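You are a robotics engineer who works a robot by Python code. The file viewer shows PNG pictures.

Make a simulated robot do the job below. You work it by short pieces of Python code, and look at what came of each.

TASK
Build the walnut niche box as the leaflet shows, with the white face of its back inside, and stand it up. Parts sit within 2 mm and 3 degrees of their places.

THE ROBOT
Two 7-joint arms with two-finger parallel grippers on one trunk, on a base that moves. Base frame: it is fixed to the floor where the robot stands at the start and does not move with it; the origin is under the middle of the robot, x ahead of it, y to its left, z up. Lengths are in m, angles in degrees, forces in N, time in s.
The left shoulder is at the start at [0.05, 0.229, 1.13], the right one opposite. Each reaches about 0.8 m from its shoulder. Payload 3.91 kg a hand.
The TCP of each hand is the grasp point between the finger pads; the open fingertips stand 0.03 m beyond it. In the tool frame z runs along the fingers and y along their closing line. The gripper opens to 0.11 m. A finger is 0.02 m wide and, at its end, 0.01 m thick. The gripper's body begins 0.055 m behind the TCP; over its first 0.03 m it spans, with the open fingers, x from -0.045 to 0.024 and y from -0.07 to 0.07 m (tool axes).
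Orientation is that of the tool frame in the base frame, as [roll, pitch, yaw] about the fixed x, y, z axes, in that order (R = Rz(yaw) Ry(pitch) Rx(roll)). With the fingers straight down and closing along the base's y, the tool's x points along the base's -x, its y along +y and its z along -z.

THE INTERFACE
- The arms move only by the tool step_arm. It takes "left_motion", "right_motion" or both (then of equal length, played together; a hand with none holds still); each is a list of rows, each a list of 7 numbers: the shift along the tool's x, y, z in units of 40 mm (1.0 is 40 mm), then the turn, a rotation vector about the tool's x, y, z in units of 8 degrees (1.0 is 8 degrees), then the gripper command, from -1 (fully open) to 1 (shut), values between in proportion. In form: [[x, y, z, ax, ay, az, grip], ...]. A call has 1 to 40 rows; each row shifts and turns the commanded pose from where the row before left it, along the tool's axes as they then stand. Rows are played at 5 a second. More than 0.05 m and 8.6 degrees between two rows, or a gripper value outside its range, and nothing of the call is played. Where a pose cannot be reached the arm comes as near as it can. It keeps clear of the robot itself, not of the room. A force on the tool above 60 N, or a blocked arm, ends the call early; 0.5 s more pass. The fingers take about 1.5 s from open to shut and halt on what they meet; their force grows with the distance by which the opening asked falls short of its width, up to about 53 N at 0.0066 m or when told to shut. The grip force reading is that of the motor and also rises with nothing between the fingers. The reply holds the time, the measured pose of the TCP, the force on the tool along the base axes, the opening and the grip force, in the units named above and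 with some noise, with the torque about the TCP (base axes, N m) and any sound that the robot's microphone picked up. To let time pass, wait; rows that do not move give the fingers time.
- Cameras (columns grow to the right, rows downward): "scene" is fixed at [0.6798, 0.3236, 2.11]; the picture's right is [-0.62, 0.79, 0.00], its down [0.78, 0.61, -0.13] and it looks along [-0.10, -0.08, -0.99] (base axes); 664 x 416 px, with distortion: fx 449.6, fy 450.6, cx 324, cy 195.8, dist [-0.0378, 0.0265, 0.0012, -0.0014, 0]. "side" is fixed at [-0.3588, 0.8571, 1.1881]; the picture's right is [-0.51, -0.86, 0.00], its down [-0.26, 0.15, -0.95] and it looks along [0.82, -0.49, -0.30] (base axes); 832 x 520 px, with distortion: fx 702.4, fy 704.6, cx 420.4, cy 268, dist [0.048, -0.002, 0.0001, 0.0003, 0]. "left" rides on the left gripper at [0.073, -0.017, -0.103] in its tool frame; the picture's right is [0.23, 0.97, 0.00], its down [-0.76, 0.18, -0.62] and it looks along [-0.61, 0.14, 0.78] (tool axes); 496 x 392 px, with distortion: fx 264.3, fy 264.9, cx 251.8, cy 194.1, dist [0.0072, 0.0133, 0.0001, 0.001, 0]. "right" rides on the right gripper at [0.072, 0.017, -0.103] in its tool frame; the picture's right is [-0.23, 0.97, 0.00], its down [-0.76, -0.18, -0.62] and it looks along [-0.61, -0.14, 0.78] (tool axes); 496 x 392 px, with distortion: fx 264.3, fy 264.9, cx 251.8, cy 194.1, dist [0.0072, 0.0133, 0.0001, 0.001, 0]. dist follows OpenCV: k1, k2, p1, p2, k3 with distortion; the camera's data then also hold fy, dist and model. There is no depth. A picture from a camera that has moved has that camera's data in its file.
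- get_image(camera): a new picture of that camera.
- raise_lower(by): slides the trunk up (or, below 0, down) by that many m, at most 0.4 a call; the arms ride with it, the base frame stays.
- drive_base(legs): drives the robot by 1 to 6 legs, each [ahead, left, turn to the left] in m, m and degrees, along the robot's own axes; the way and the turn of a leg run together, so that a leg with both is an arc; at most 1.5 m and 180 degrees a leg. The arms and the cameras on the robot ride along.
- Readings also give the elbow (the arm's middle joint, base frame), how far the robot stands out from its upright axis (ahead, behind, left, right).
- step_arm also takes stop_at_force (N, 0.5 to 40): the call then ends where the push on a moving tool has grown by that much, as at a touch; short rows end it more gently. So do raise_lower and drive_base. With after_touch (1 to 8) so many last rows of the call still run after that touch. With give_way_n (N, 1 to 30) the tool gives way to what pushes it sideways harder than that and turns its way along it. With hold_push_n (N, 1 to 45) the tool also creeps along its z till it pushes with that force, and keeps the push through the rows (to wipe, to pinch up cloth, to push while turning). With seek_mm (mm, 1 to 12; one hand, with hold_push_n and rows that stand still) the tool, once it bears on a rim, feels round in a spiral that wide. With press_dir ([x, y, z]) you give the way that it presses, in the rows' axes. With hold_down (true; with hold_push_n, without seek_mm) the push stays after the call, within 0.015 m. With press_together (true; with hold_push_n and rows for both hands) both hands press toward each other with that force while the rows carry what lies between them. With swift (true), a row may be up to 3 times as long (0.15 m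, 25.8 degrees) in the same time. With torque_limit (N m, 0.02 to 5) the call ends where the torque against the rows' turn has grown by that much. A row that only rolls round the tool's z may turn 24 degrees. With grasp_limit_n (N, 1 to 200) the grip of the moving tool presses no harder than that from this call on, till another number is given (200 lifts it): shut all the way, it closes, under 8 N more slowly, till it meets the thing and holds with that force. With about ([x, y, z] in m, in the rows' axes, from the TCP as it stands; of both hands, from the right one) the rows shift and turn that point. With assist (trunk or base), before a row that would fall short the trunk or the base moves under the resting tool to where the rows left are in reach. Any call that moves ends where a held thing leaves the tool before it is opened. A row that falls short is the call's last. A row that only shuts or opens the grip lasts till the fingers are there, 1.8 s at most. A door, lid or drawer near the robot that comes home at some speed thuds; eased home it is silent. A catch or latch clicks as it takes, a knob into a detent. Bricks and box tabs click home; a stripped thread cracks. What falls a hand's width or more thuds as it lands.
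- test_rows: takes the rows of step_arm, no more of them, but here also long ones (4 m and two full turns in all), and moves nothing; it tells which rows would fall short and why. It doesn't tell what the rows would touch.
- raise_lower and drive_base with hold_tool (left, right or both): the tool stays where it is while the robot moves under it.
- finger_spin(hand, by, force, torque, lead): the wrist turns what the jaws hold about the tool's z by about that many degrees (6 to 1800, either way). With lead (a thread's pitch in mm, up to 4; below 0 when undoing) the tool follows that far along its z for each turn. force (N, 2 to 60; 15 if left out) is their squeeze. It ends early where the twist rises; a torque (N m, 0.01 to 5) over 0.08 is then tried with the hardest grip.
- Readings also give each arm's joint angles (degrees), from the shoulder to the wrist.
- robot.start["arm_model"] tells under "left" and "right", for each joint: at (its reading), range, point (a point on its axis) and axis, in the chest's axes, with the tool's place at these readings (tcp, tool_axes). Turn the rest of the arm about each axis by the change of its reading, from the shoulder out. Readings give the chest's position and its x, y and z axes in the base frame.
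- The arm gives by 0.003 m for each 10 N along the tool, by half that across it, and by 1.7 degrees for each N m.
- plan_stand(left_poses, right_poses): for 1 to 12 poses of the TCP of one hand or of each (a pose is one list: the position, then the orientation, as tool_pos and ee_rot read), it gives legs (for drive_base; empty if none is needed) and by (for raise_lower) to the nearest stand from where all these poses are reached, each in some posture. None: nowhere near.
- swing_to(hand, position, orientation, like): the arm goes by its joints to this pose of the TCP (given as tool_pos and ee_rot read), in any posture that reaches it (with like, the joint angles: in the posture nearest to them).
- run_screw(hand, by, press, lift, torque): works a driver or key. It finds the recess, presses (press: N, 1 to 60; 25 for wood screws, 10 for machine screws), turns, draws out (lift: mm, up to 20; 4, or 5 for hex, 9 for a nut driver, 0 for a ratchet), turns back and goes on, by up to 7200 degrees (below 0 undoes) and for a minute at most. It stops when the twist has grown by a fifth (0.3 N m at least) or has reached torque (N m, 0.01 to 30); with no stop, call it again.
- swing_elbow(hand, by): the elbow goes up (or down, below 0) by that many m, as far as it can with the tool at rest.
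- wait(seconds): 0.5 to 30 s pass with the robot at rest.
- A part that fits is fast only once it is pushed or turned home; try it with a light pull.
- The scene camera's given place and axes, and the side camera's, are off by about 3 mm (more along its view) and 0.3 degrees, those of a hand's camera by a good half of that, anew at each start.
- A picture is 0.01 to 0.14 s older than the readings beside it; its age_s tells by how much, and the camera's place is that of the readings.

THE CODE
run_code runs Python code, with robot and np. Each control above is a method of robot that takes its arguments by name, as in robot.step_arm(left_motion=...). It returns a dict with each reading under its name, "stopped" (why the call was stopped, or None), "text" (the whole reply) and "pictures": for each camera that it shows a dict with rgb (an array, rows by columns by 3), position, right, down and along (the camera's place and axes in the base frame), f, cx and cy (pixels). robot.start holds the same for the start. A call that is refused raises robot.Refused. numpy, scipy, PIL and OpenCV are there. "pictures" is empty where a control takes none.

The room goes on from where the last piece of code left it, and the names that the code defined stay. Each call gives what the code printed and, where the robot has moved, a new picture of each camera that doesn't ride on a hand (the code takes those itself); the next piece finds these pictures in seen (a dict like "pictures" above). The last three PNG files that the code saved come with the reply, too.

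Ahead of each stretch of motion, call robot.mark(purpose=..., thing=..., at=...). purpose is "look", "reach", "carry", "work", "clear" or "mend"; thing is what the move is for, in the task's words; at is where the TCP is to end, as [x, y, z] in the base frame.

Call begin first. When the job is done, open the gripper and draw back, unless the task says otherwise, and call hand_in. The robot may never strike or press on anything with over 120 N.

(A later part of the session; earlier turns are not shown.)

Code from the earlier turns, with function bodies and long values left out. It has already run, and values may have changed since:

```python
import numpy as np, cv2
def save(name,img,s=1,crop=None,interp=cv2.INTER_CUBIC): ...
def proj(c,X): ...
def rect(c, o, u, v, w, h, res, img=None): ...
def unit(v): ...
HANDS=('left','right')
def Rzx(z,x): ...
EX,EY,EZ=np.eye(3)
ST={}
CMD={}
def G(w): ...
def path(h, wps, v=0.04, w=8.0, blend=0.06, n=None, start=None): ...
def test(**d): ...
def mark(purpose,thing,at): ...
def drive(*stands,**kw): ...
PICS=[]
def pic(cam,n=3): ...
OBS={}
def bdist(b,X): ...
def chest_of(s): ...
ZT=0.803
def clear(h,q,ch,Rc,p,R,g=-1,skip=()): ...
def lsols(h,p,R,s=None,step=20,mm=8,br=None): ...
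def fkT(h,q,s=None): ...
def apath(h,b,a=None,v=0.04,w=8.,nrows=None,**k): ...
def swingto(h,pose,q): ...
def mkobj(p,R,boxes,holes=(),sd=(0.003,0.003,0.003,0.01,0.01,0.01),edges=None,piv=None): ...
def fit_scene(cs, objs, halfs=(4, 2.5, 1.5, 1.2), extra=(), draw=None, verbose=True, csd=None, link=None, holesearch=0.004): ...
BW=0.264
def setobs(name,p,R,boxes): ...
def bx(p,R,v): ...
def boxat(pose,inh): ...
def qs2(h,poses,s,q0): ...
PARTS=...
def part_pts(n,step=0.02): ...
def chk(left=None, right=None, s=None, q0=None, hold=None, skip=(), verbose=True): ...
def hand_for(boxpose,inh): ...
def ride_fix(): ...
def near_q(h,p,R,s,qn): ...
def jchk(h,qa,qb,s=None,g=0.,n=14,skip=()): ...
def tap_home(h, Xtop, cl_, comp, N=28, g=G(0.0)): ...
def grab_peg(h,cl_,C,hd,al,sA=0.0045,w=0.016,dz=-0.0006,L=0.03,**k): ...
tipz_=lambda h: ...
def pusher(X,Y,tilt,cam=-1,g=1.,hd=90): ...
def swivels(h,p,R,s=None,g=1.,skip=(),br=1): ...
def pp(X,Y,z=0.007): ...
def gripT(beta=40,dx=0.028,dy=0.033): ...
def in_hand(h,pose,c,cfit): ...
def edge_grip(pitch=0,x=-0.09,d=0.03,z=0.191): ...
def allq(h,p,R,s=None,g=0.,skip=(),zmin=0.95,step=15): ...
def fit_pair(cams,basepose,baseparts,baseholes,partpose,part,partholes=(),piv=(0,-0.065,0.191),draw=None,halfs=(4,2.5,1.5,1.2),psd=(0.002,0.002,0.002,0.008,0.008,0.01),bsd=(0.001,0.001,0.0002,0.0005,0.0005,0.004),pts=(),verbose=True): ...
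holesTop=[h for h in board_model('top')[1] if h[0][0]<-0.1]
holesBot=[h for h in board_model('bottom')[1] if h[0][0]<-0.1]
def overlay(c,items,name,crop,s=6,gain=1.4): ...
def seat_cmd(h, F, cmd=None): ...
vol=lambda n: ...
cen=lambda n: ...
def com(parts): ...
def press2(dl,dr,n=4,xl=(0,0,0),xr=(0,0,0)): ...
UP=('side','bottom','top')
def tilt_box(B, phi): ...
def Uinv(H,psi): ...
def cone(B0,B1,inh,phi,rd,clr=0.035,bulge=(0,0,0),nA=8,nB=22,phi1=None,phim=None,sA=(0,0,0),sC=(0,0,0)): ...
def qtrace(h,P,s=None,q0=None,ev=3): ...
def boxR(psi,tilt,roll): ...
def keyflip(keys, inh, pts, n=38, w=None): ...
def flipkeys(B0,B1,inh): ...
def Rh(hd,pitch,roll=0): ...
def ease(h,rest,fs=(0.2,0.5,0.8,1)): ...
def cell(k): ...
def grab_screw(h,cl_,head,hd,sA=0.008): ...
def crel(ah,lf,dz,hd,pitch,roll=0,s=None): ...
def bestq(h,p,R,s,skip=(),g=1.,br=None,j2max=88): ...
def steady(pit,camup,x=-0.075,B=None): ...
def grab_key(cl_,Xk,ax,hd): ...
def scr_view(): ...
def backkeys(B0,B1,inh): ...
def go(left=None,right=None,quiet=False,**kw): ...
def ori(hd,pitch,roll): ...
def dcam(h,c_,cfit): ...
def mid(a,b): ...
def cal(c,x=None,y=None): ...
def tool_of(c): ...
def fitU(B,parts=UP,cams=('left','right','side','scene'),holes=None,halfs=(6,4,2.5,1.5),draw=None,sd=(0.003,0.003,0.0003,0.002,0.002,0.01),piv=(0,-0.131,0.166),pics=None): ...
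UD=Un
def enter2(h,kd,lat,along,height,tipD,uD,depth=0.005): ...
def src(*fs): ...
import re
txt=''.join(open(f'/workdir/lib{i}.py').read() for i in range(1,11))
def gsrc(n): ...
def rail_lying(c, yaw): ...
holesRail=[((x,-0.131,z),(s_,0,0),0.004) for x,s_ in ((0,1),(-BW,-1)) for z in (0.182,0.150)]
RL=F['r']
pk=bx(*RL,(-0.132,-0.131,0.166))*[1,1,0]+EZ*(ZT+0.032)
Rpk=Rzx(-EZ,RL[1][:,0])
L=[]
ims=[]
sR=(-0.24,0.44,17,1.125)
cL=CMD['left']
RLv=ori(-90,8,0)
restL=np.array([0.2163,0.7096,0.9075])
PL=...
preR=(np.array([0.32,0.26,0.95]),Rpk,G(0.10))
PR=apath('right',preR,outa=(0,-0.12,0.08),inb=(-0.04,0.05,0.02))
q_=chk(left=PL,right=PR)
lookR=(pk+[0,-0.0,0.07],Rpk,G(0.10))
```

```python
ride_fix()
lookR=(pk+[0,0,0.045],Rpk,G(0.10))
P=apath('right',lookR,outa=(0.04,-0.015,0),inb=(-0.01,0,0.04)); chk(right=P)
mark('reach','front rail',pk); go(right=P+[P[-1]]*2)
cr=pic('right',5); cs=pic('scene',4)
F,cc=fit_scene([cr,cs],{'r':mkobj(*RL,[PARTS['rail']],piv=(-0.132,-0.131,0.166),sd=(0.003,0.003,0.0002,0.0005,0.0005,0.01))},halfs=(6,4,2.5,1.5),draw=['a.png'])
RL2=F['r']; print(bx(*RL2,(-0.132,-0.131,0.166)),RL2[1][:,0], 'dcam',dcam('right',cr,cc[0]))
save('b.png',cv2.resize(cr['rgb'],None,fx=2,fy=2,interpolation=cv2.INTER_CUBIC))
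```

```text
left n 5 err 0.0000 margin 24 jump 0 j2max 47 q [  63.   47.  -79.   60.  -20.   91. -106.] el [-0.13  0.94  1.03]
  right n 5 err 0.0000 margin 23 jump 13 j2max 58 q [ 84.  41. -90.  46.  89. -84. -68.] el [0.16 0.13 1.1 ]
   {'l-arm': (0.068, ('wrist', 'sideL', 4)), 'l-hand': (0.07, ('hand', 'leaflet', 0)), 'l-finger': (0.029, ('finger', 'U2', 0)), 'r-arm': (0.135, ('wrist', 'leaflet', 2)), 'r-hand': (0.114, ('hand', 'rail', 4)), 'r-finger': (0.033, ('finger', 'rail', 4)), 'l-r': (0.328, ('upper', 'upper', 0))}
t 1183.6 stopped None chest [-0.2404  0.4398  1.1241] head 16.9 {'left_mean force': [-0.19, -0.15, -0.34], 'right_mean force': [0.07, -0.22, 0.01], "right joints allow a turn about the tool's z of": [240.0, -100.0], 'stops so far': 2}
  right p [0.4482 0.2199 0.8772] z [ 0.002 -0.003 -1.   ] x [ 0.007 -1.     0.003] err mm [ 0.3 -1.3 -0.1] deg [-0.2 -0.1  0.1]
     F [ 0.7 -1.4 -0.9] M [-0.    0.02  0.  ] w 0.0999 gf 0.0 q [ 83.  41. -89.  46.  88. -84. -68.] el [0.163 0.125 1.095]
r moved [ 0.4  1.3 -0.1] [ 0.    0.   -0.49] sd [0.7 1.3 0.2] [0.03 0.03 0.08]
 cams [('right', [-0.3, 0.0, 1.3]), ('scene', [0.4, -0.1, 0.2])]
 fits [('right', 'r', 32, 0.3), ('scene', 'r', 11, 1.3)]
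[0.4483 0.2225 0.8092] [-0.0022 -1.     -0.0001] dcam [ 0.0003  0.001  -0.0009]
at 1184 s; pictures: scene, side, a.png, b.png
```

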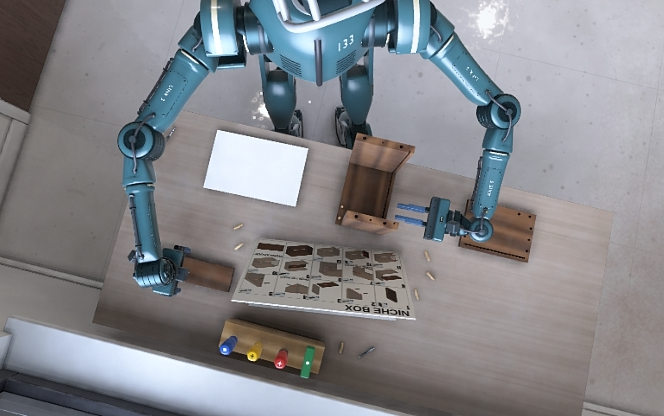

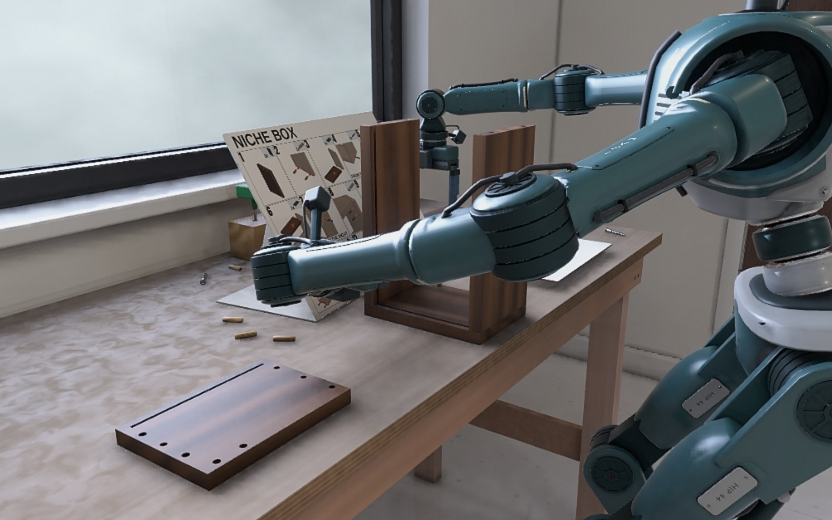

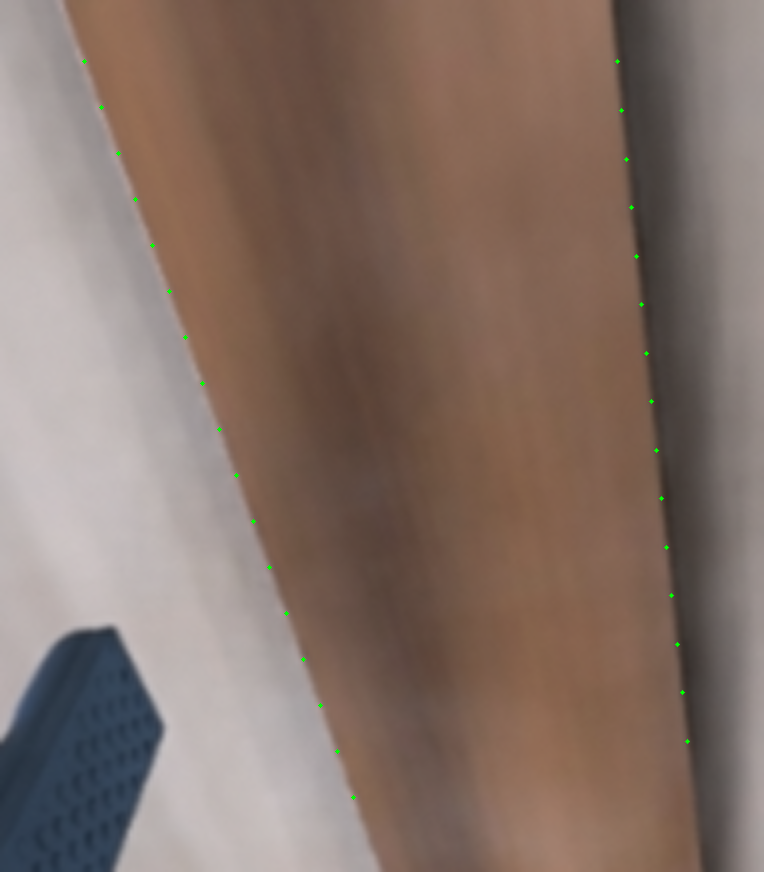

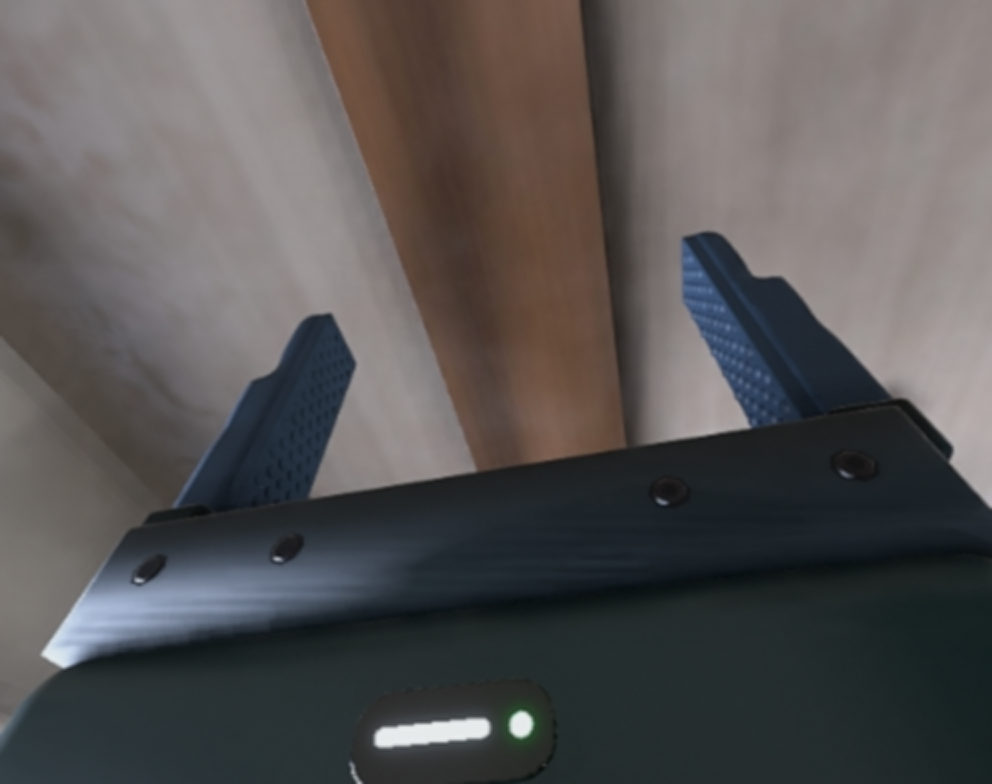

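```python
RL=RL2; Rpk=Rzx(-EZ,RL[1][:,0]); pk=np.array([0.4483,0.222,ZT+0.0328])+np.array([0.0003,0.001,0])
P=path('right',[(pk,Rpk,G(0.082))],v=0.018)+[(pk,Rpk,G(0.075)),(pk,Rpk,1.),(pk,Rpk,1.)]
mark('reach','front rail',pk); go(right=P)
cr=pic('right',5)
F,cc=fit_scene([cr],{'r':mkobj(*RL,[PARTS['rail']],piv=(-0.132,-0.131,0.166),sd=(0.002,0.0005,0.0002,0.0003,0.0003,0.01))},halfs=(4,2.5,1.5),draw=['a.png'])
inR=in_hand('right',F['r'],cr,cc[0]); print(inR, bx(*inR,(0,-0.131,0.166)), bx(*inR,(-BW,-0.131,0.166)))
```

```text
t 1186.1 stopped None chest [-0.2404  0.4397  1.123 ] head 16.9 {'left_mean force': [0.04, 0.23, -0.08], 'right_mean force': [-0.23, -0.21, 0.03], "right joints allow a turn about the tool's z of": [240.0, -100.0], 'stops so far': 2}
  right p [0.4472 0.2228 0.8337] z [ 0.    -0.002 -1.   ] x [ 0.002 -1.     0.002] err mm [-1.4 -0.2  0.6] deg [-0.1 -0.   0.3]
     F [ 0.7  0.3 -0.3] M [-0.01 -0.04 -0.01] w 0.0678 gf 52.9 q [ 80.  39. -91.  43.  90. -79. -69.] el [0.166 0.135 1.077]
r moved [-0.8  0.  -0.1] [ 0.    0.   -0.01] sd [0.8 0.5 0.2] [0.02 0.02 0.11]
 cams [('right', [0.1, -0.0, 1.4])]
 fits [('right', 'r', 23, 0.1)]
(array([0.1314, 0.1666, 0.1561]), array([[ 1.    , -0.0016,  0.0047],
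       [ 0.0047,  0.0005, -1.    ],
       [ 0.0016,  1.    ,  0.0005]])) [0.1324 0.0005 0.0252] [-0.1316 -0.0007  0.0248]
at 1186 s; pictures: scene, side, a.png
```

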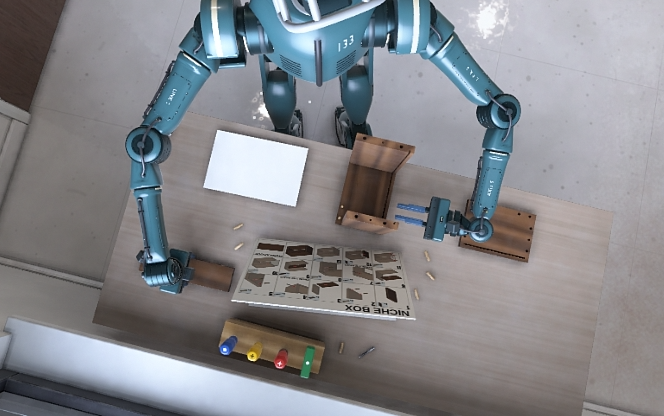

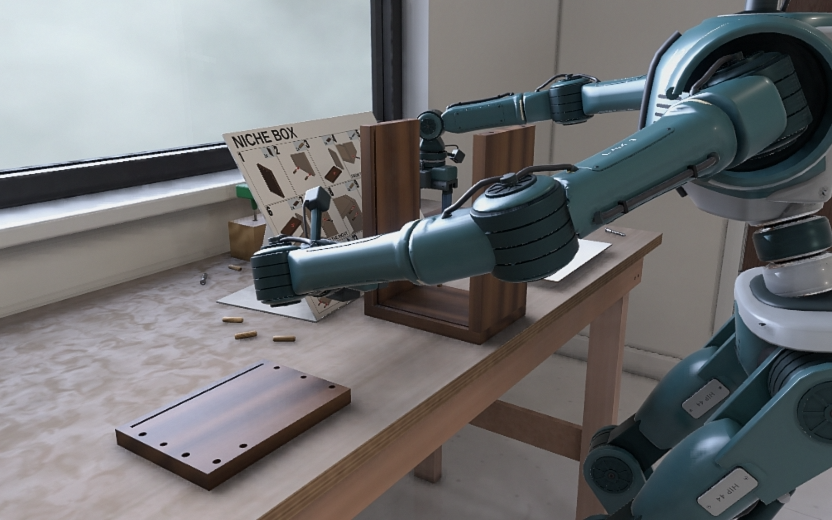

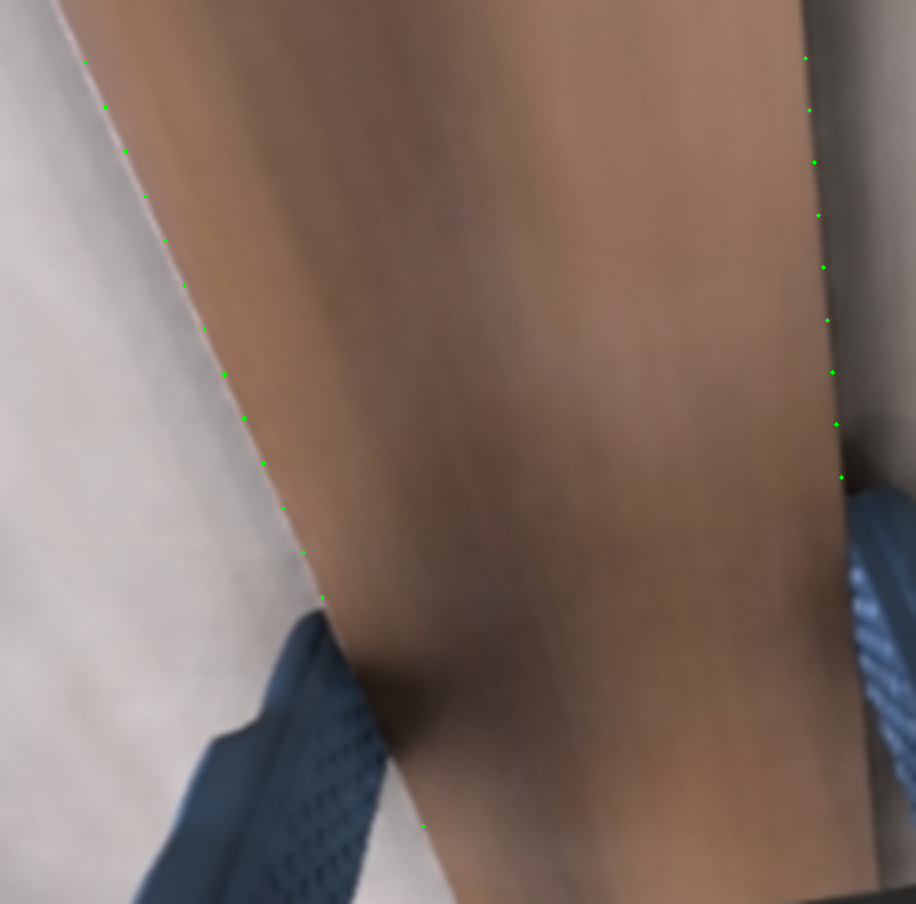

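```python
cl=pic('left',5); cs=pic('scene',5); cd=pic('side',5)
UD2,_,cc=fitU(UD,pics=[cl,cs,cd],draw=['a.png'],halfs=(4,2.5,1.5),sd=(0.002,0.002,0.0003,0.001,0.001,0.005))
print(UD2)
def rail_cmd(U,gap,front):
    return hand_for((U[0]+U[1]@np.array([-gap,-front,0]),U[1]),inR)
preI=rail_cmd(UD2,0.029,0.012)+(1.,); print(preI)
liftR=(pk+[-0.01,0,0.045],Rpk,1.)
q1=chk(right=path('right',[liftR],v=0.02),hold=('right',inR,['rail']),skip=('rail',))['right']
lsols('right',preI[0],preI[1],step=10,mm=20,br=None)
def jchk2(h,qa,qb,hold,s=None,n=25,skip=(),g=1.):
    P=[]
    for f_ in np.linspace(0,1,n):
        qq=np.asarray(qa)+f_*(np.asarray(qb)-np.asarray(qa)); p,R=fkT(h,qq,s); b=boxat((p,R),hold[0]); best=(9,)
        X=np.vstack([part_pts(nm,0.01)@b[1].T+b[0] for nm in hold[1]])
        for o,bb in OBS.items():
            if o not in skip: best=min(best,(round(float(bdist(bb,X).min()),3),o))
        P.append(best)
    print(P); return jchk(h,qa,qb,s,g,n,skip)
```

```text
U moved [0.3 0.2 0. ] [-0.06 -0.02  0.02] sd [0.6 0.6 0.3] [0.04 0.03 0.05]
 cams [('left', [-0.3, -0.3, -0.3]), ('scene', [0.2, -0.2, -0.2]), ('side', [0.2, 0.6, 0.3])]
 fits [('left', 'U', 83, 0.4), ('scene', 'U', 60, 0.4), ('side', 'U', 46, 0.4)]
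(array([0.0259, 0.7431, 0.8183]), array([[-0.0014,  0.0022,  1.    ],
       [-0.0022,  1.    , -0.0022],
       [-1.    , -0.0022, -0.0014]]))
(array([0.1916, 0.5751, 0.9799]), array([[ 0.0033, -1.    ,  0.0027],
       [-0.0038,  0.0027,  1.    ],
       [-1.    , -0.0033, -0.0038]]), 1.0)
  left n 4 err 0.0000 margin 24 jump 0 j2max 47 q [  63.   47.  -79.   60.  -20.   91. -106.] el [-0.13  0.94  1.02]
  right n 4 err 0.0000 margin 30 jump 3 j2max 43 q [ 83.  43. -88.  51.  88. -85. -65.] el [0.16 0.12 1.1 ]
   {'l-arm': (0.068, ('wrist', 'sideL', 3)), 'l-hand': (0.07, ('hand', 'leaflet', 0)), 'l-finger': (0.029, ('finger', 'U2', 0)), 'r-arm': (0.126, ('wrist', 'table', 0)), 'r-hand': (0.096, ('hand', 'table', 0)), 'r-finger': (0.011, ('finger', 'table', 0)), 'l-r': (0.328, ('upper', 'upper', 0)), 'load-table': (0.006, ('rail', 'table', 0)), 'load-obs': (0.067, ('rail', 'leaflet', 3)), 'load-trunk': (0.482, ('rail', 3)), 'load-l': (0.461, ('rail', 'finger', 3)), 'load-r': (0.101, ('rail', 'wrist', 3))}
    [  69.   46.  -91.  111. -144.  -12. -147.] phi -90.0 br 0.0 m 20 el [0.14 0.1  1.04] (0.098, 'w:foot')
    [ 46.  43. -64. 111. 128. -15. -69.] phi -70.0 br 0.0 m 33 el [0.1  0.1  0.96] (0.088, 'u:s2')
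    [ 37.  38. -52. 111. 110. -22. -55.] phi -60.0 br 0.0 m 33 el [0.08 0.11 0.93] (0.056, 'u:s2')
    [ 30.  33. -42. 111. 100. -30. -50.] phi -50.0 br 0.0 m 33 el [0.06 0.13 0.9 ] (0.032, 'u:s2')
    [ 24.  26. -33. 111.  93. -38. -49.] phi -40.0 br 0.0 m 33 el [0.04 0.15 0.87] (0.008, 'u:table')
    [ 20.  19. -26. 111.  88. -47. -49.] phi -30.0 br 0.0 m 33 el [0.01 0.18 0.85] (-0.02, 'u:back')
    [ 17.  12. -19. 111.  83. -55. -49.] phi -20.0 br 0.0 m 33 el [-0.01  0.21  0.84] (-0.027, 'u:table')
    [ 15.   4. -13. 111.  78. -63. -51.] phi -10.0 br 0.0 m 27 el [-0.03  0.25  0.83] (-0.025, 'u:table')
    [  91.   42. -118.  111.   75.   26.    4.] phi -110.0 br 1.0 m 29 el [0.16 0.12 1.12] (0.098, 'w:foot')
    [  80.   45. -105.  111.   62.   18.   12.] phi -100.0 br 1.0 m 33 el [0.15 0.1  1.08] (0.098, 'w:foot')
    [ 69.  46. -91. 111.  36.  12.  33.] phi -90.0 br 1.0 m 33 el [0.14 0.1  1.04] (0.098, 'w:foot')
    [ 57.  46. -77. 111. -13.  10.  78.] phi -80.0 br 1.0 m 33 el [0.12 0.09 1.  ] (0.098, 'w:foot')
    [ 46.  43. -64. 111. -52.  15. 111.] phi -70.0 br 1.0 m 33 el [0.1  0.1  0.96] (0.088, 'u:s2')
    [ 37.  38. -52. 111. -70.  22. 125.] phi -60.0 br 1.0 m 33 el [0.08 0.11 0.93] (0.056, 'u:s2')
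    [ 30.  33. -42. 111. -80.  30. 130.] phi -50.0 br 1.0 m 33 el [0.06 0.13 0.9 ] (0.032, 'u:s2')
    [ 24.  26. -33. 111. -87.  38. 131.] phi -40.0 br 1.0 m 33 el [0.04 0.15 0.87] (0.008, 'u:table')
    [ 20.  19. -26. 111. -92.  47. 131.] phi -30.0 br 1.0 m 33 el [0.01 0.18 0.85] (-0.02, 'u:back')
    [ 17.  12. -19. 111. -97.  55. 131.] phi -20.0 br 1.0 m 33 el [-0.01  0.21  0.84] (-0.027, 'u:table')
    [  15.    4.  -13.  111. -102.   63.  129.] phi -10.0 br 1.0 m 27 el [-0.03  0.25  0.83] (-0.025, 'u:table')
at 1186 s; pictures: a.png
```

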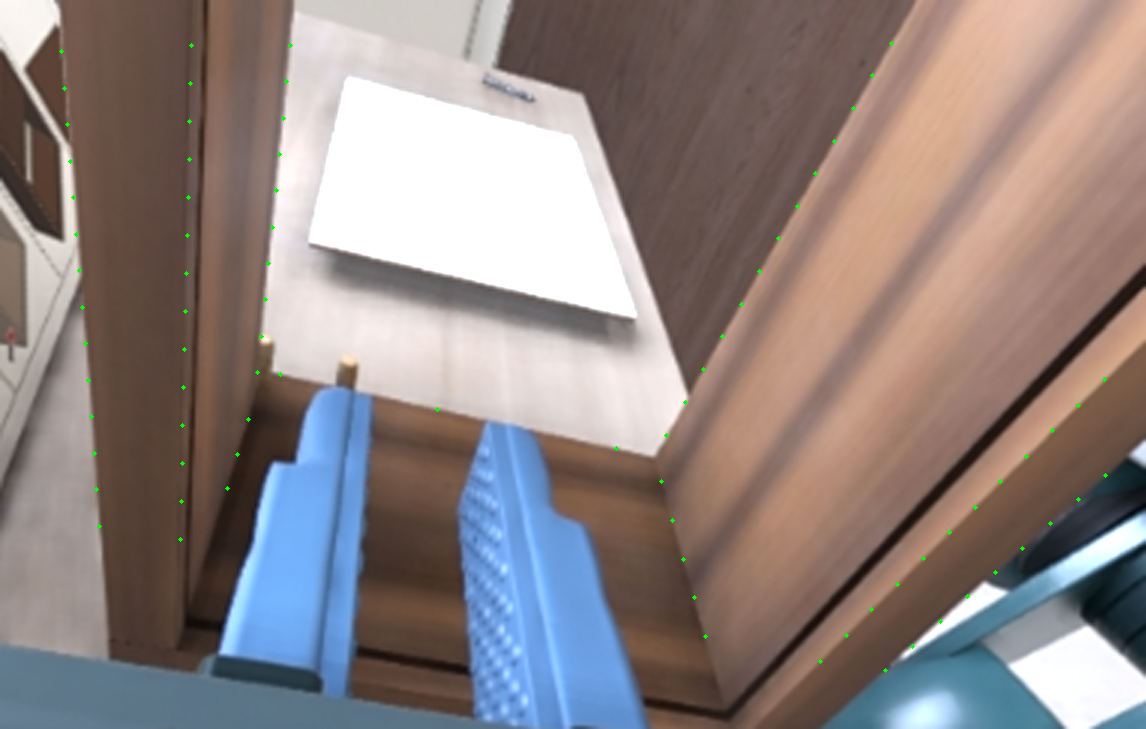

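```python
UD=UD2; setobs('U',*UD,[PARTS[n] for n in UP])
for front in (0.012,0.03):
    preI=rail_cmd(UD,0.03,front)+(1.,)
    qb=near_q('right',preI[0],preI[1],None,np.array([88,43,-114,111,72,24,6])); print(qb.round(0))
    Pj=jchk2('right',q1,qb,(inR,['rail']),skip=('rail',))
print(Pj[::3].round(3))
```

```text
[  89.   43. -116.  111.   73.   24.    5.]
[(0.044, 'table'), (0.038, 'table'), (0.031, 'table'), (0.025, 'table'), (0.019, 'table'), (0.007, 'foot'), (-0.013, 'foot'), (-0.033, 'foot'), (-0.053, 'foot'), (-0.053, 'foot'), (-0.051, 'foot'), (-0.05, 'foot'), (-0.054, 'foot'), (-0.057, 'foot'), (-0.059, 'foot'), (-0.06, 'foot'), (-0.061, 'foot'), (-0.063, 'foot'), (-0.056, 'foot'), (-0.038, 'foot'), (-0.017, 'foot'), (-0.008, 'U2'), (-0.003, 'U2'), (0.005, 'U2'), (0.012, 'U2')]
 jchk {'arm': (0.005, 'w:leaflet', np.float64(0.5)), 'hand': (-0.006, 'h:foot', np.float64(0.54)), 'finger': (-0.053, 'f:foot', np.float64(0.62))} off line 0.124 zmin 0.874
[  90.   46. -117.  113.   70.   25.    8.]
[(0.044, 'table'), (0.038, 'table'), (0.032, 'table'), (0.026, 'table'), (0.02, 'table'), (0.014, 'foot'), (-0.005, 'foot'), (-0.024, 'foot'), (-0.043, 'foot'), (-0.05, 'foot'), (-0.047, 'foot'), (-0.046, 'foot'), (-0.048, 'foot'), (-0.051, 'foot'), (-0.054, 'foot'), (-0.055, 'foot'), (-0.057, 'foot'), (-0.058, 'foot'), (-0.06, 'foot'), (-0.04, 'foot'), (-0.02, 'foot'), (-0.003, 'leaflet'), (0.008, 'leaflet'), (0.022, 'U2'), (0.03, 'U2')]
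 jchk {'arm': (0.012, 'w:leaflet', np.float64(0.5)), 'hand': (-0.003, 'h:foot', np.float64(0.58)), 'finger': (-0.048, 'f:foot', np.float64(0.62))} off line 0.123 zmin 0.875
[[0.439 0.223 0.878]
 [0.46  0.266 0.875]
 [0.468 0.318 0.876]
 [0.46  0.374 0.882]
 [0.434 0.431 0.892]
 [0.39  0.482 0.906]
 [0.332 0.523 0.925]
 [0.263 0.549 0.949]
 [0.191 0.557 0.981]]
at 1186 s; pictures: none, as the robot has not moved
```

```python
def jmin(h,qa,qb,hold,s=None,n=16,skip=(),g=1.,end=1.0):
    ch,Rc=chest_of(s); best=(9,); P=[]
    for f_ in np.linspace(0,1,n):
        qq=np.asarray(qa)+f_*(np.asarray(qb)-np.asarray(qa)); p,R=fkT(h,qq,s); P.append(p)
        if f_>end: continue
        for k,v in clear(h,qq,ch,Rc,p,R,g,skip).items(): best=min(best,v+(round(f_,2),))
        if hold:
            b=boxat((p,R),hold[0]); X=np.vstack([part_pts(nm,0.02)@b[1].T+b[0] for nm in hold[1]])
            for o,bb in OBS.items():
                if o not in skip: best=min(best,(round(float(bdist(bb,X).min()),3),o,round(f_,2)))
    P=np.array(P); d=unit(P[-1]-P[0]); return best,round(float(np.linalg.norm(np.cross(P-P[0],d),axis=1).max()),3),round(float(np.linalg.norm(np.diff(P,axis=0),axis=1).sum()),3)
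preI=rail_cmd(UD,0.03,0.015)+(1.,); qb=near_q('right',preI[0],preI[1],None,np.array([88,43,-114,111,72,24,6]))
out=[]
for X in (0.2,0.25,0.3):
  for Y in (0.3,0.37,0.44):
    for z in (0.97,1.01):
      for pt in (35,50,65):
        M=(np.array([X,Y,z]),ori(90,pt,180),1.)
        P=apath('right',M,outa=(-0.01,0,0.07),inb=(0.03,-0.04,0),f0=0.2,f1=1.0)
        r=qs2('right',P,None,ST['right']['q'])
        if r is None or r['m']<12 or r['q'][5]>0: continue
        out.append((jmin('right',r['q'],qb,(inR,['rail']),skip=('rail',),end=0.9),X,Y,z,pt,r['m'],r['m6'],r['q'].round(0).tolist()))
out.sort(key=lambda o:-o[0][0][0])
for o in out[:20]: print(o)
```

```text
(((0.024, 'U2', np.float64(0.87)), 0.057, 0.243), 0.2, 0.37, 1.01, 35, 21, 47, [71.0, 80.0, -70.0, 123.0, 122.0, -47.0, -44.0])
(((0.02, 'leaflet', np.float64(0.6)), 0.074, 0.323), 0.2, 0.3, 1.01, 50, 22, 65, [81.0, 86.0, -74.0, 122.0, 119.0, -65.0, -42.0])
(((0.017, 'U2', np.float64(0.8)), 0.05, 0.237), 0.2, 0.37, 1.01, 50, 21, 62, [81.0, 74.0, -73.0, 123.0, 110.0, -62.0, -28.0])
(((0.016, 'back', np.float64(0.4)), 0.06, 0.308), 0.2, 0.3, 0.97, 65, 21, 73, [83.0, 79.0, -79.0, 123.0, 104.0, -73.0, -31.0])
(((0.015, 'U2', np.float64(0.87)), 0.065, 0.315), 0.2, 0.3, 1.01, 65, 22, 79, [89.0, 78.0, -77.0, 122.0, 108.0, -79.0, -29.0])
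(((0.015, 'U2', np.float64(0.87)), 0.034, 0.159), 0.2, 0.44, 1.01, 35, 22, 45, [72.0, 67.0, -69.0, 122.0, 108.0, -45.0, -27.0])
(((0.014, 'back', np.float64(0.33)), 0.031, 0.152), 0.2, 0.44, 0.97, 35, 22, 41, [66.0, 67.0, -71.0, 122.0, 105.0, -41.0, -31.0])
(((0.011, 'back', np.float64(0.27)), 0.069, 0.316), 0.2, 0.3, 0.97, 50, 22, 59, [75.0, 86.0, -76.0, 122.0, 116.0, -59.0, -45.0])
(((0.011, 'leaflet', np.float64(0.6)), 0.083, 0.335), 0.2, 0.3, 1.01, 35, 24, 53, [73.0, 91.0, -74.0, 120.0, 135.0, -53.0, -60.0])
(((0.011, 'back', np.float64(0.47)), 0.045, 0.23), 0.2, 0.37, 0.97, 50, 21, 57, [75.0, 74.0, -75.0, 123.0, 106.0, -57.0, -30.0])
(((0.01, 'U2', np.float64(0.8)), 0.061, 0.255), 0.25, 0.37, 1.01, 50, 30, 65, [80.0, 68.0, -72.0, 111.0, 111.0, -65.0, -34.0])
(((0.007, 'leaflet', np.float64(0.53)), 0.064, 0.258), 0.25, 0.37, 1.01, 35, 31, 53, [69.0, 73.0, -67.0, 111.0, 123.0, -53.0, -48.0])
(((0.007, 'U2', np.float64(0.6)), 0.043, 0.176), 0.25, 0.44, 0.97, 35, 31, 46, [66.0, 62.0, -68.0, 110.0, 110.0, -46.0, -39.0])
(((0.007, 'U2', np.float64(0.73)), 0.046, 0.182), 0.25, 0.44, 1.01, 35, 31, 50, [71.0, 62.0, -67.0, 111.0, 112.0, -50.0, -35.0])
(((0.006, 'leaflet', np.float64(0.47)), 0.057, 0.248), 0.25, 0.37, 0.97, 50, 31, 61, [75.0, 69.0, -74.0, 112.0, 108.0, -61.0, -36.0])
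(((0.004, 'back', np.float64(0.33)), 0.053, 0.238), 0.2, 0.37, 0.97, 35, 22, 43, [65.0, 80.0, -72.0, 122.0, 121.0, -43.0, -49.0])
(((0.002, 'U2', np.float64(0.73)), 0.041, 0.227), 0.2, 0.37, 0.97, 65, 22, 72, [84.0, 66.0, -79.0, 122.0, 99.0, -72.0, -19.0])
(((0.002, 'U2', np.float64(0.6)), 0.045, 0.234), 0.2, 0.37, 1.01, 65, 23, 77, [89.0, 66.0, -77.0, 121.0, 104.0, -77.0, -18.0])
(((0.001, 'U2', np.float64(0.67)), 0.032, 0.159), 0.2, 0.44, 1.01, 50, 24, 61, [81.0, 60.0, -74.0, 120.0, 101.0, -61.0, -15.0])
(((0.0, 'leaflet', np.float64(0.47)), 0.06, 0.253), 0.25, 0.37, 0.97, 35, 31, 49, [64.0, 73.0, -68.0, 111.0, 123.0, -49.0, -53.0])
at 1186 s; pictures: none, as the robot has not moved
```

```python
out=[]
for lf in ((-0.02,-0.005,0.06),(-0.06,0,0.09),(-0.12,0.0,0.11)):
  L_=(pk+np.array(lf),Rpk,1.); PL_=apath('right',L_,outa=(0,0,0.04),inb=(0.01,0,-0.01)); qa=qs2('right',PL_,None,ST['right']['q'])['q']
  for X in (0.15,0.19):
    for Y in (0.38,0.44,0.5):
      for z in (1.0,1.03):
        S=(np.array([X,Y,z]),preI[1],1.); qS=near_q('right',S[0],S[1],None,np.array([88,60,-114,115,50,28,26]))
        r=qs2('right',path('right',[preI],start=S),None,qS)
        if r is None: continue
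        out.append((jmin('right',qa,qS,(inR,['rail']),skip=('rail',)),lf,X,Y,z,qS.round(0).tolist(),r['m'],r['m6'],r['q'].round(0).tolist()))
out.sort(key=lambda o:-o[0][0][0])
for o in out[:20]: print(o)
```

```text
(((0.016, 'leaflet', np.float64(0.6)), 0.087, 0.492), (-0.02, -0.005, 0.06), 0.15, 0.38, 1.03, [104.0, 88.0, -125.0, 130.0, 13.0, 33.0, 59.0], 14, 13, [71.0, 47.0, -93.0, 111.0, 41.0, 13.0, 29.0])
(((0.013, 'leaflet', np.float64(0.53)), 0.083, 0.439), (-0.06, 0, 0.09), 0.15, 0.38, 1.03, [104.0, 88.0, -125.0, 130.0, 13.0, 33.0, 59.0], 14, 13, [71.0, 47.0, -93.0, 111.0, 41.0, 13.0, 29.0])
(((0.011, 'leaflet', np.float64(0.4)), 0.095, 0.395), (-0.12, 0.0, 0.11), 0.15, 0.38, 1.03, [104.0, 88.0, -125.0, 130.0, 13.0, 33.0, 59.0], 14, 13, [71.0, 47.0, -93.0, 111.0, 41.0, 13.0, 29.0])
(((0.008, 'leaflet', np.float64(0.4)), 0.113, 0.393), (-0.12, 0.0, 0.11), 0.19, 0.38, 1.03, [91.0, 83.0, -110.0, 122.0, 13.0, 36.0, 62.0], 22, 11, [67.0, 47.0, -89.0, 111.0, 30.0, 11.0, 39.0])
(((0.006, 'leaflet', np.float64(0.6)), 0.102, 0.476), (-0.02, -0.005, 0.06), 0.19, 0.38, 1.03, [91.0, 83.0, -110.0, 122.0, 13.0, 36.0, 62.0], 22, 11, [67.0, 47.0, -89.0, 111.0, 30.0, 11.0, 39.0])
(((0.005, 'leaflet', np.float64(0.53)), 0.09, 0.413), (-0.06, 0, 0.09), 0.19, 0.38, 1.0, [87.0, 81.0, -111.0, 120.0, 16.0, 37.0, 54.0], 24, 11, [68.0, 47.0, -90.0, 111.0, 32.0, 11.0, 37.0])
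(((0.002, 'leaflet', np.float64(0.4)), 0.089, 0.38), (-0.12, 0.0, 0.11), 0.15, 0.38, 1.0, [90.0, 86.0, -117.0, 128.0, 17.0, 34.0, 50.0], 17, 12, [70.0, 47.0, -93.0, 111.0, 39.0, 12.0, 31.0])
(((0.001, 'leaflet', np.float64(0.6)), 0.087, 0.454), (-0.02, -0.005, 0.06), 0.19, 0.38, 1.0, [87.0, 81.0, -111.0, 120.0, 16.0, 37.0, 54.0], 24, 11, [68.0, 47.0, -90.0, 111.0, 32.0, 11.0, 37.0])
(((0.001, 'leaflet', np.float64(0.47)), 0.106, 0.377), (-0.12, 0.0, 0.11), 0.19, 0.38, 1.0, [87.0, 81.0, -111.0, 120.0, 16.0, 37.0, 54.0], 24, 11, [68.0, 47.0, -90.0, 111.0, 32.0, 11.0, 37.0])
(((-0.0, 'leaflet', np.float64(0.6)), 0.068, 0.463), (-0.02, -0.005, 0.06), 0.15, 0.38, 1.0, [90.0, 86.0, -117.0, 128.0, 17.0, 34.0, 50.0], 17, 12, [70.0, 47.0, -93.0, 111.0, 39.0, 12.0, 31.0])
(((0.0, 'leaflet', np.float64(0.53)), 0.101, 0.431), (-0.06, 0, 0.09), 0.19, 0.38, 1.03, [91.0, 83.0, -110.0, 122.0, 13.0, 36.0, 62.0], 22, 11, [67.0, 47.0, -89.0, 111.0, 30.0, 11.0, 39.0])
(((-0.001, 'leaflet', np.float64(0.53)), 0.073, 0.419), (-0.06, 0, 0.09), 0.15, 0.38, 1.0, [90.0, 86.0, -117.0, 128.0, 17.0, 34.0, 50.0], 17, 12, [70.0, 47.0, -93.0, 111.0, 39.0, 12.0, 31.0])
(((-0.002, 'leaflet', np.float64(0.33)), 0.102, 0.399), (-0.12, 0.0, 0.11), 0.15, 0.44, 1.03, [91.0, 76.0, -112.0, 131.0, 29.0, 22.0, 44.0], 15, 13, [71.0, 47.0, -93.0, 111.0, 41.0, 13.0, 29.0])
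(((-0.003, 'leaflet', np.float64(0.6)), 0.095, 0.479), (-0.02, -0.005, 0.06), 0.15, 0.44, 1.03, [91.0, 76.0, -112.0, 131.0, 29.0, 22.0, 44.0], 15, 13, [71.0, 47.0, -93.0, 111.0, 41.0, 13.0, 29.0])
(((-0.003, 'f:leaflet', np.float64(0.73)), 0.102, 0.458), (-0.02, -0.005, 0.06), 0.19, 0.44, 1.0, [89.0, 70.0, -113.0, 120.0, 30.0, 29.0, 43.0], 24, 12, [70.0, 47.0, -93.0, 111.0, 40.0, 12.0, 30.0])
(((-0.003, 'leaflet', np.float64(0.6)), 0.108, 0.473), (-0.02, -0.005, 0.06), 0.19, 0.44, 1.03, [98.0, 71.0, -118.0, 122.0, 30.0, 28.0, 47.0], 22, 13, [71.0, 47.0, -94.0, 111.0, 43.0, 13.0, 28.0])
(((-0.003, 'leaflet', np.float64(0.53)), 0.095, 0.428), (-0.06, 0, 0.09), 0.15, 0.44, 1.0, [89.0, 74.0, -116.0, 128.0, 35.0, 25.0, 34.0], 17, 14, [73.0, 47.0, -96.0, 111.0, 46.0, 14.0, 25.0])
(((-0.003, 'leaflet', np.float64(0.47)), 0.095, 0.437), (-0.06, 0, 0.09), 0.15, 0.44, 1.03, [91.0, 76.0, -112.0, 131.0, 29.0, 22.0, 44.0], 15, 13, [71.0, 47.0, -93.0, 111.0, 41.0, 13.0, 29.0])
(((-0.003, 'leaflet', np.float64(0.53)), 0.104, 0.421), (-0.06, 0, 0.09), 0.19, 0.44, 1.0, [89.0, 70.0, -113.0, 120.0, 30.0, 29.0, 43.0], 24, 12, [70.0, 47.0, -93.0, 111.0, 40.0, 12.0, 30.0])
(((-0.003, 'leaflet', np.float64(0.8)), 0.107, 0.429), (-0.06, 0, 0.09), 0.19, 0.44, 1.03, [98.0, 71.0, -118.0, 122.0, 30.0, 28.0, 47.0], 22, 13, [71.0, 47.0, -94.0, 111.0, 43.0, 13.0, 28.0])
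at 1186 s; pictures: none, as the robot has not moved
```

```python
out=[]
for (X,Y,z,hd,pt) in [(X,Y,z,hd,pt) for X in (0.17,0.2) for Y in (0.36,0.42,0.47) for z in (1.0,1.03) for hd in (70,90) for pt in (15,25,35)]:
    M=(np.array([X,Y,z]),ori(hd,pt,180),1.)
    P=apath('right',M,outa=(-0.02,-0.01,0.09),inb=(0.04,-0.07,0),f0=0.2,f1=1.0)
    r=qs2('right',P,None,ST['right']['q'])
    if r is None or r['m']<16 or r['q'][5]>0: continue
    for fr in (0.03,0.05):
        S=rail_cmd(UD,0.035,fr); qS=near_q('right',S[0],S[1],None,np.array([84,50,-110,113,60,22,16]))
        out.append((jmin('right',r['q'],qS,(inR,['rail']),skip=('rail',),n=10),X,Y,z,hd,pt,fr,r['m'],r['q'].round(0).tolist()))
out.sort(key=lambda o:-min(o[0][0][0],0.03)+0.05*o[0][2])
for o in out[:14]: print(o)
```

```text
(((0.04, 'back', np.float64(0.22)), 0.028, 0.1), 0.17, 0.47, 1.0, 90, 25, 0.05, 16, [65.0, 66.0, -71.0, 128.0, 104.0, -31.0, -27.0])
(((0.037, 'U2', np.float64(0.44)), 0.026, 0.101), 0.17, 0.47, 1.0, 90, 35, 0.05, 17, [72.0, 63.0, -73.0, 127.0, 97.0, -42.0, -15.0])
(((0.036, 'back', np.float64(0.22)), 0.03, 0.103), 0.17, 0.47, 1.0, 90, 15, 0.05, 17, [54.0, 67.0, -65.0, 127.0, 118.0, -23.0, -46.0])
(((0.036, 'back', np.float64(0.22)), 0.038, 0.11), 0.2, 0.47, 1.0, 90, 25, 0.05, 23, [64.0, 63.0, -68.0, 121.0, 109.0, -34.0, -33.0])
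(((0.03, 'U2', np.float64(1.0)), 0.026, 0.111), 0.17, 0.47, 1.0, 90, 25, 0.03, 16, [65.0, 66.0, -71.0, 128.0, 104.0, -31.0, -27.0])
(((0.031, 'U2', np.float64(0.33)), 0.039, 0.111), 0.2, 0.47, 1.0, 90, 35, 0.05, 23, [71.0, 61.0, -71.0, 121.0, 101.0, -44.0, -22.0])
(((0.032, 'back', np.float64(0.22)), 0.039, 0.112), 0.2, 0.47, 1.0, 90, 15, 0.05, 24, [52.0, 64.0, -61.0, 120.0, 122.0, -28.0, -50.0])
(((0.047, 'U', np.float64(1.0)), 0.032, 0.113), 0.17, 0.47, 1.03, 90, 15, 0.05, 16, [59.0, 67.0, -65.0, 128.0, 117.0, -25.0, -40.0])
(((0.03, 'U2', np.float64(1.0)), 0.028, 0.114), 0.17, 0.47, 1.0, 90, 15, 0.03, 17, [54.0, 67.0, -65.0, 127.0, 118.0, -23.0, -46.0])
(((0.047, 'U', np.float64(1.0)), 0.032, 0.114), 0.17, 0.47, 1.03, 90, 25, 0.05, 16, [69.0, 66.0, -69.0, 128.0, 105.0, -34.0, -23.0])
(((0.039, 'U2', np.float64(0.56)), 0.033, 0.117), 0.17, 0.47, 1.03, 90, 35, 0.05, 17, [76.0, 63.0, -71.0, 127.0, 100.0, -45.0, -13.0])
(((0.03, 'U2', np.float64(0.78)), 0.034, 0.119), 0.2, 0.47, 1.0, 90, 25, 0.03, 23, [64.0, 63.0, -68.0, 121.0, 109.0, -34.0, -33.0])
(((0.047, 'U', np.float64(1.0)), 0.04, 0.12), 0.2, 0.47, 1.03, 90, 15, 0.05, 22, [57.0, 64.0, -61.0, 122.0, 121.0, -29.0, -45.0])
(((0.03, 'U2', np.float64(1.0)), 0.036, 0.121), 0.2, 0.47, 1.0, 90, 15, 0.03, 24, [52.0, 64.0, -61.0, 120.0, 122.0, -28.0, -50.0])
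at 1186 s; pictures: none, as the robot has not moved
```

```python
OBS.pop('rail')
M=(np.array([0.19,0.46,1.02]),ori(90,25,180),1.)
P=apath('right',M,outa=(-0.03,-0.015,0.12),inb=(0.05,-0.10,0),f0=0.2,f1=1.0)
P=[(pk+EZ*0.004,Rpk,1.)]+P
chk(right=P[1:],hold=('right',inR,['rail'])); ok=test(right=P)
if ok:
    mark('carry','front rail',rail_cmd(UD,0,0)[0]); go(right=P)
    S=rail_cmd(UD,0.035,0.05); qS=near_q('right',S[0],S[1],None,np.array([84,50,-110,113,60,22,16])); print(qS.round(0))
    print(jmin('right',ST['right']['q'],qS,(inR,['rail'])))
```

```text
left n 12 err 0.0000 margin 24 jump 0 j2max 47 q [  63.   47.  -79.   60.  -20.   91. -106.] el [-0.13  0.94  1.02]
  right n 12 err 0.0000 margin 20 jump 11 j2max 69 q [ 68.  67. -69. 124. 112. -35. -32.] el [0.08 0.01 1.08]
   {'l-arm': (0.068, ('wrist', 'sideL', 11)), 'l-hand': (0.07, ('hand', 'leaflet', 0)), 'l-finger': (0.029, ('finger', 'U2', 0)), 'r-arm': (0.132, ('wrist', 'leaflet', 1)), 'r-hand': (0.106, ('hand', 'table', 0)), 'r-finger': (0.021, ('finger', 'table', 0)), 'l-r': (0.28, ('finger', 'finger', 11)), 'load-table': (0.017, ('rail', 'table', 0)), 'load-obs': (0.01, ('rail', 'leaflet', 3)), 'load-trunk': (0.226, ('rail', 11)), 'load-l': (0.275, ('rail', 'finger', 11)), 'load-r': (0.101, ('rail', 'wrist', 11))}
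test(13 rows): every row is in reach
t 1189.3 stopped None chest [-0.2399  0.4394  1.1264] head 16.9 {"right joints allow a turn about the tool's z of": [240.0, -140.0], 'stops so far': 2}
  right p [0.189  0.4587 1.0183] z [-0.004  0.906 -0.423] x [ 0.002 -0.423 -0.906] err mm [-1.  -1.3 -1.7] deg [0.  0.  0.2]
     F [-0.1  0.3 -0.9] M [-0.01 -0.03  0.02] w 0.0678 gf 52.4 q [ 71.  67. -74. 124. 114. -32. -34.] el [0.081 0.007 1.086]
[  84.   52. -110.  115.   57.   22.   17.]
((0.046, 'back', np.float64(0.33)), 0.041, 0.125)
at 1189 s; pictures: scene, side
```

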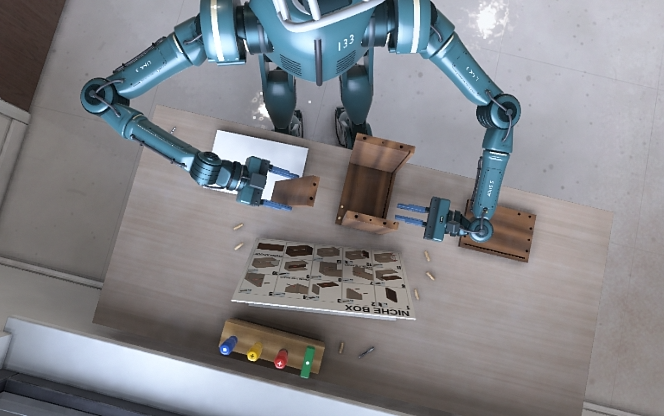

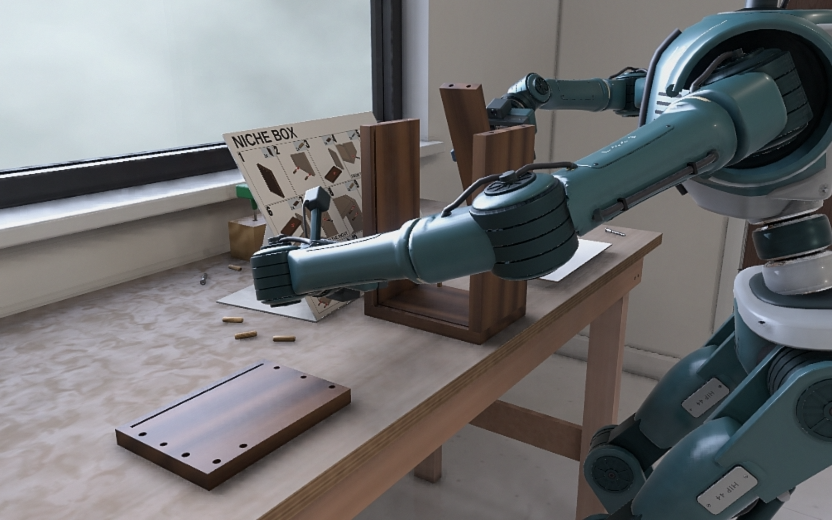

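```python
m=[x for x in re.finditer(r'^def chk\(.*?(?=^\S)',txt+'\nX',re.S|re.M)][-1].group(0)
exec(m.replace("    return q","    BEST.clear(); BEST.update(best); BEST['info']=info\n    return q")); BEST={}
def okc(lim=0.012,ignore=()):
    bad={k:v for k,v in BEST.items() if k!='info' and k not in ignore and v[0]<lim}; bad.update({h:v for h,v in BEST['info'].items() if v[0]>0.002})
    if bad: print('NOT CLEAR',bad)
    return not bad
c1=pic('scene',4); a=cv2.cvtColor(cs['rgb'][235:330,235:425].astype(np.float32),cv2.COLOR_RGB2GRAY); b=cv2.cvtColor(c1['rgb'][235:330,235:425].astype(np.float32),cv2.COLOR_RGB2GRAY)
print('leaflet shift px',cv2.phaseCorrelate(a,b))
swingto('right',S,qS)
preI=rail_cmd(UD,0.028,0.004)+(1.,)
P=path('right',[preI],v=0.018); chk(right=P,hold=('right',inR,['rail']))
if okc(0.003): go(right=P+[P[-1]]*2)
```

```text
leaflet shift px ((-0.008797601417711576, 0.007854656240994018), 0.9770685584905247)
t 1191.2 stopped None chest [-0.2396  0.4393  1.1222] head 16.9 {'stops so far': 2}
  right p [0.1913 0.5374 0.9867] z [ 0.003  1.    -0.006] x [ 0.003 -0.006 -1.   ] err mm [-0.2  0.3  0.7] deg [-0.1 -0.  -0. ]
     F [ 0.  -0.4 -1.7] M [-0.06 -0.02  0.  ] w 0.0678 gf 52.9 q [  83.   52. -108.  115.   54.   20.   20.] el [0.137 0.068 1.092]
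  left n 4 err 0.0000 margin 24 jump 1 j2max 47 q [  63.   47.  -79.   61.  -20.   91. -106.] el [-0.13  0.94  1.02]
  right n 4 err 0.0000 margin 30 jump 3 j2max 51 q [ 75.  45. -98. 110.  55.  14.  17.] el [0.15 0.11 1.06]
   {'l-arm': (0.068, ('wrist', 'sideL', 3)), 'l-hand': (0.07, ('hand', 'leaflet', 0)), 'l-finger': (0.029, ('finger', 'U2', 0)), 'r-arm': (0.097, ('wrist', 'foot', 3)), 'r-hand': (0.065, ('hand', 'back', 3)), 'r-finger': (0.01, ('finger', 'U2', 3)), 'l-r': (0.149, ('finger', 'finger', 3)), 'load-table': (0.046, ('rail', 'table', 3)), 'load-obs': (0.004, ('rail', 'U2', 3)), 'load-trunk': (0.245, ('rail', 0)), 'load-l': (0.136, ('rail', 'finger', 3)), 'load-r': (0.101, ('rail', 'wrist', 3))}
t 1192.5 stopped None chest [-0.2395  0.4393  1.1222] head 16.9 {'left_mean force': [0.34, 0.49, 0.0], 'right_mean force': [0.06, 0.08, -2.25], "right joints allow a turn about the tool's z of": [170.0, -300.0], 'stops so far': 2}
  right p [0.1917 0.5827 0.9797] z [ 0.005  1.    -0.008] x [ 0.004 -0.008 -1.   ] err mm [ 0.1 -0.4  0.8] deg [-0.2 -0.  -0.1]
     F [-1.2 -0.1 -2. ] M [-0.03  0.03  0.02] w 0.0678 gf 53.2 q [  77.   44. -101.  110.   59.   15.   14.] el [0.154 0.107 1.067]
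at 1193 s; pictures: scene, side
```

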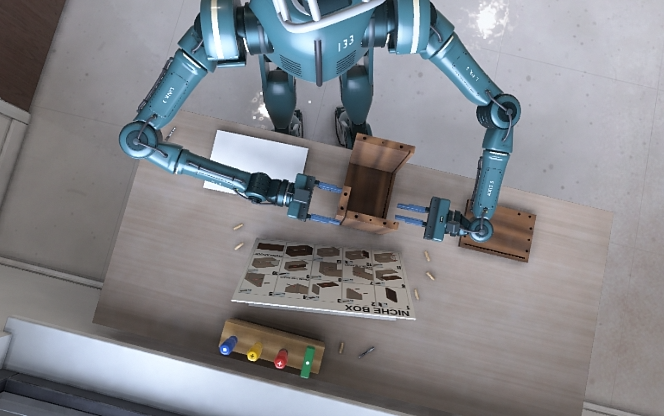

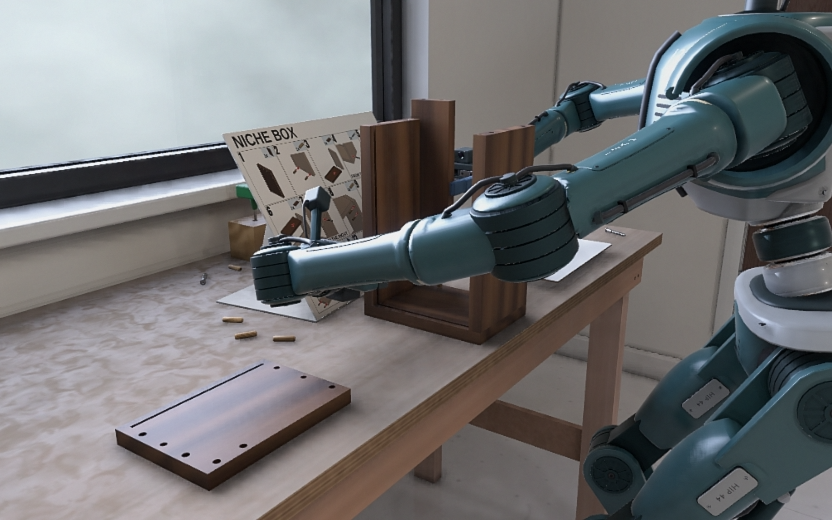

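```python
cams=[pic(n,5) for n in ('left','right','side','scene')]
Bp=boxat((ST['right']['p'],ST['right']['R']),inR)
ptsR=[(0,-0.131,0.182),(0,-0.131,0.15),(-BW,-0.131,0.166)]
F,cc=fit_pair(cams,UD,UP,holesTop+holesBot,Bp,'rail',holesRail,piv=(-0.132,-0.131,0.166),draw=['a.png','b.png','c.png'],psd=(0.0015,0.0015,0.0015,0.005,0.005,0.005),pts=ptsR)
```

```text
A moved [-0.3 -0.  -0.1] [-0.01 -0.01  0.  ] sd [0.4 0.4 0.2] [0.02 0.02 0.04]
B moved [ 0.8 -0.1 -0.6] [-0.15 -0.1  -0.05] sd [0.4 0.4 0.3] [0.1  0.05 0.24]
 relative sd [0.09 0.24 0.23]
 cams [('left', [-0.6, -0.1, -0.2]), ('right', [0.8, -0.2, 1.5]), ('side', [-0.2, 0.8, 0.3]), ('scene', [-0.1, -0.2, 0.0])]
 fits [('left', 'A', 78, 0.2), ('left', 'B', 12, 0.2), ('right', 'A', 13, 0.5), ('right', 'B', 22, 0.1), ('side', 'A', 45, 0.4), ('side', 'B', 12, 0.4), ('scene', 'A', 51, 0.4), ('scene', 'B', 11, 0.4)]
offsets in the box frame, mm [[-28.2, -5.4, 1.5], [-28.2, -5.3, 1.5], [-28.2, -3.6, 1.0]] turn [ 0.17 -0.12 -0.38]
at 1193 s; pictures: a.png, b.png, c.png
```

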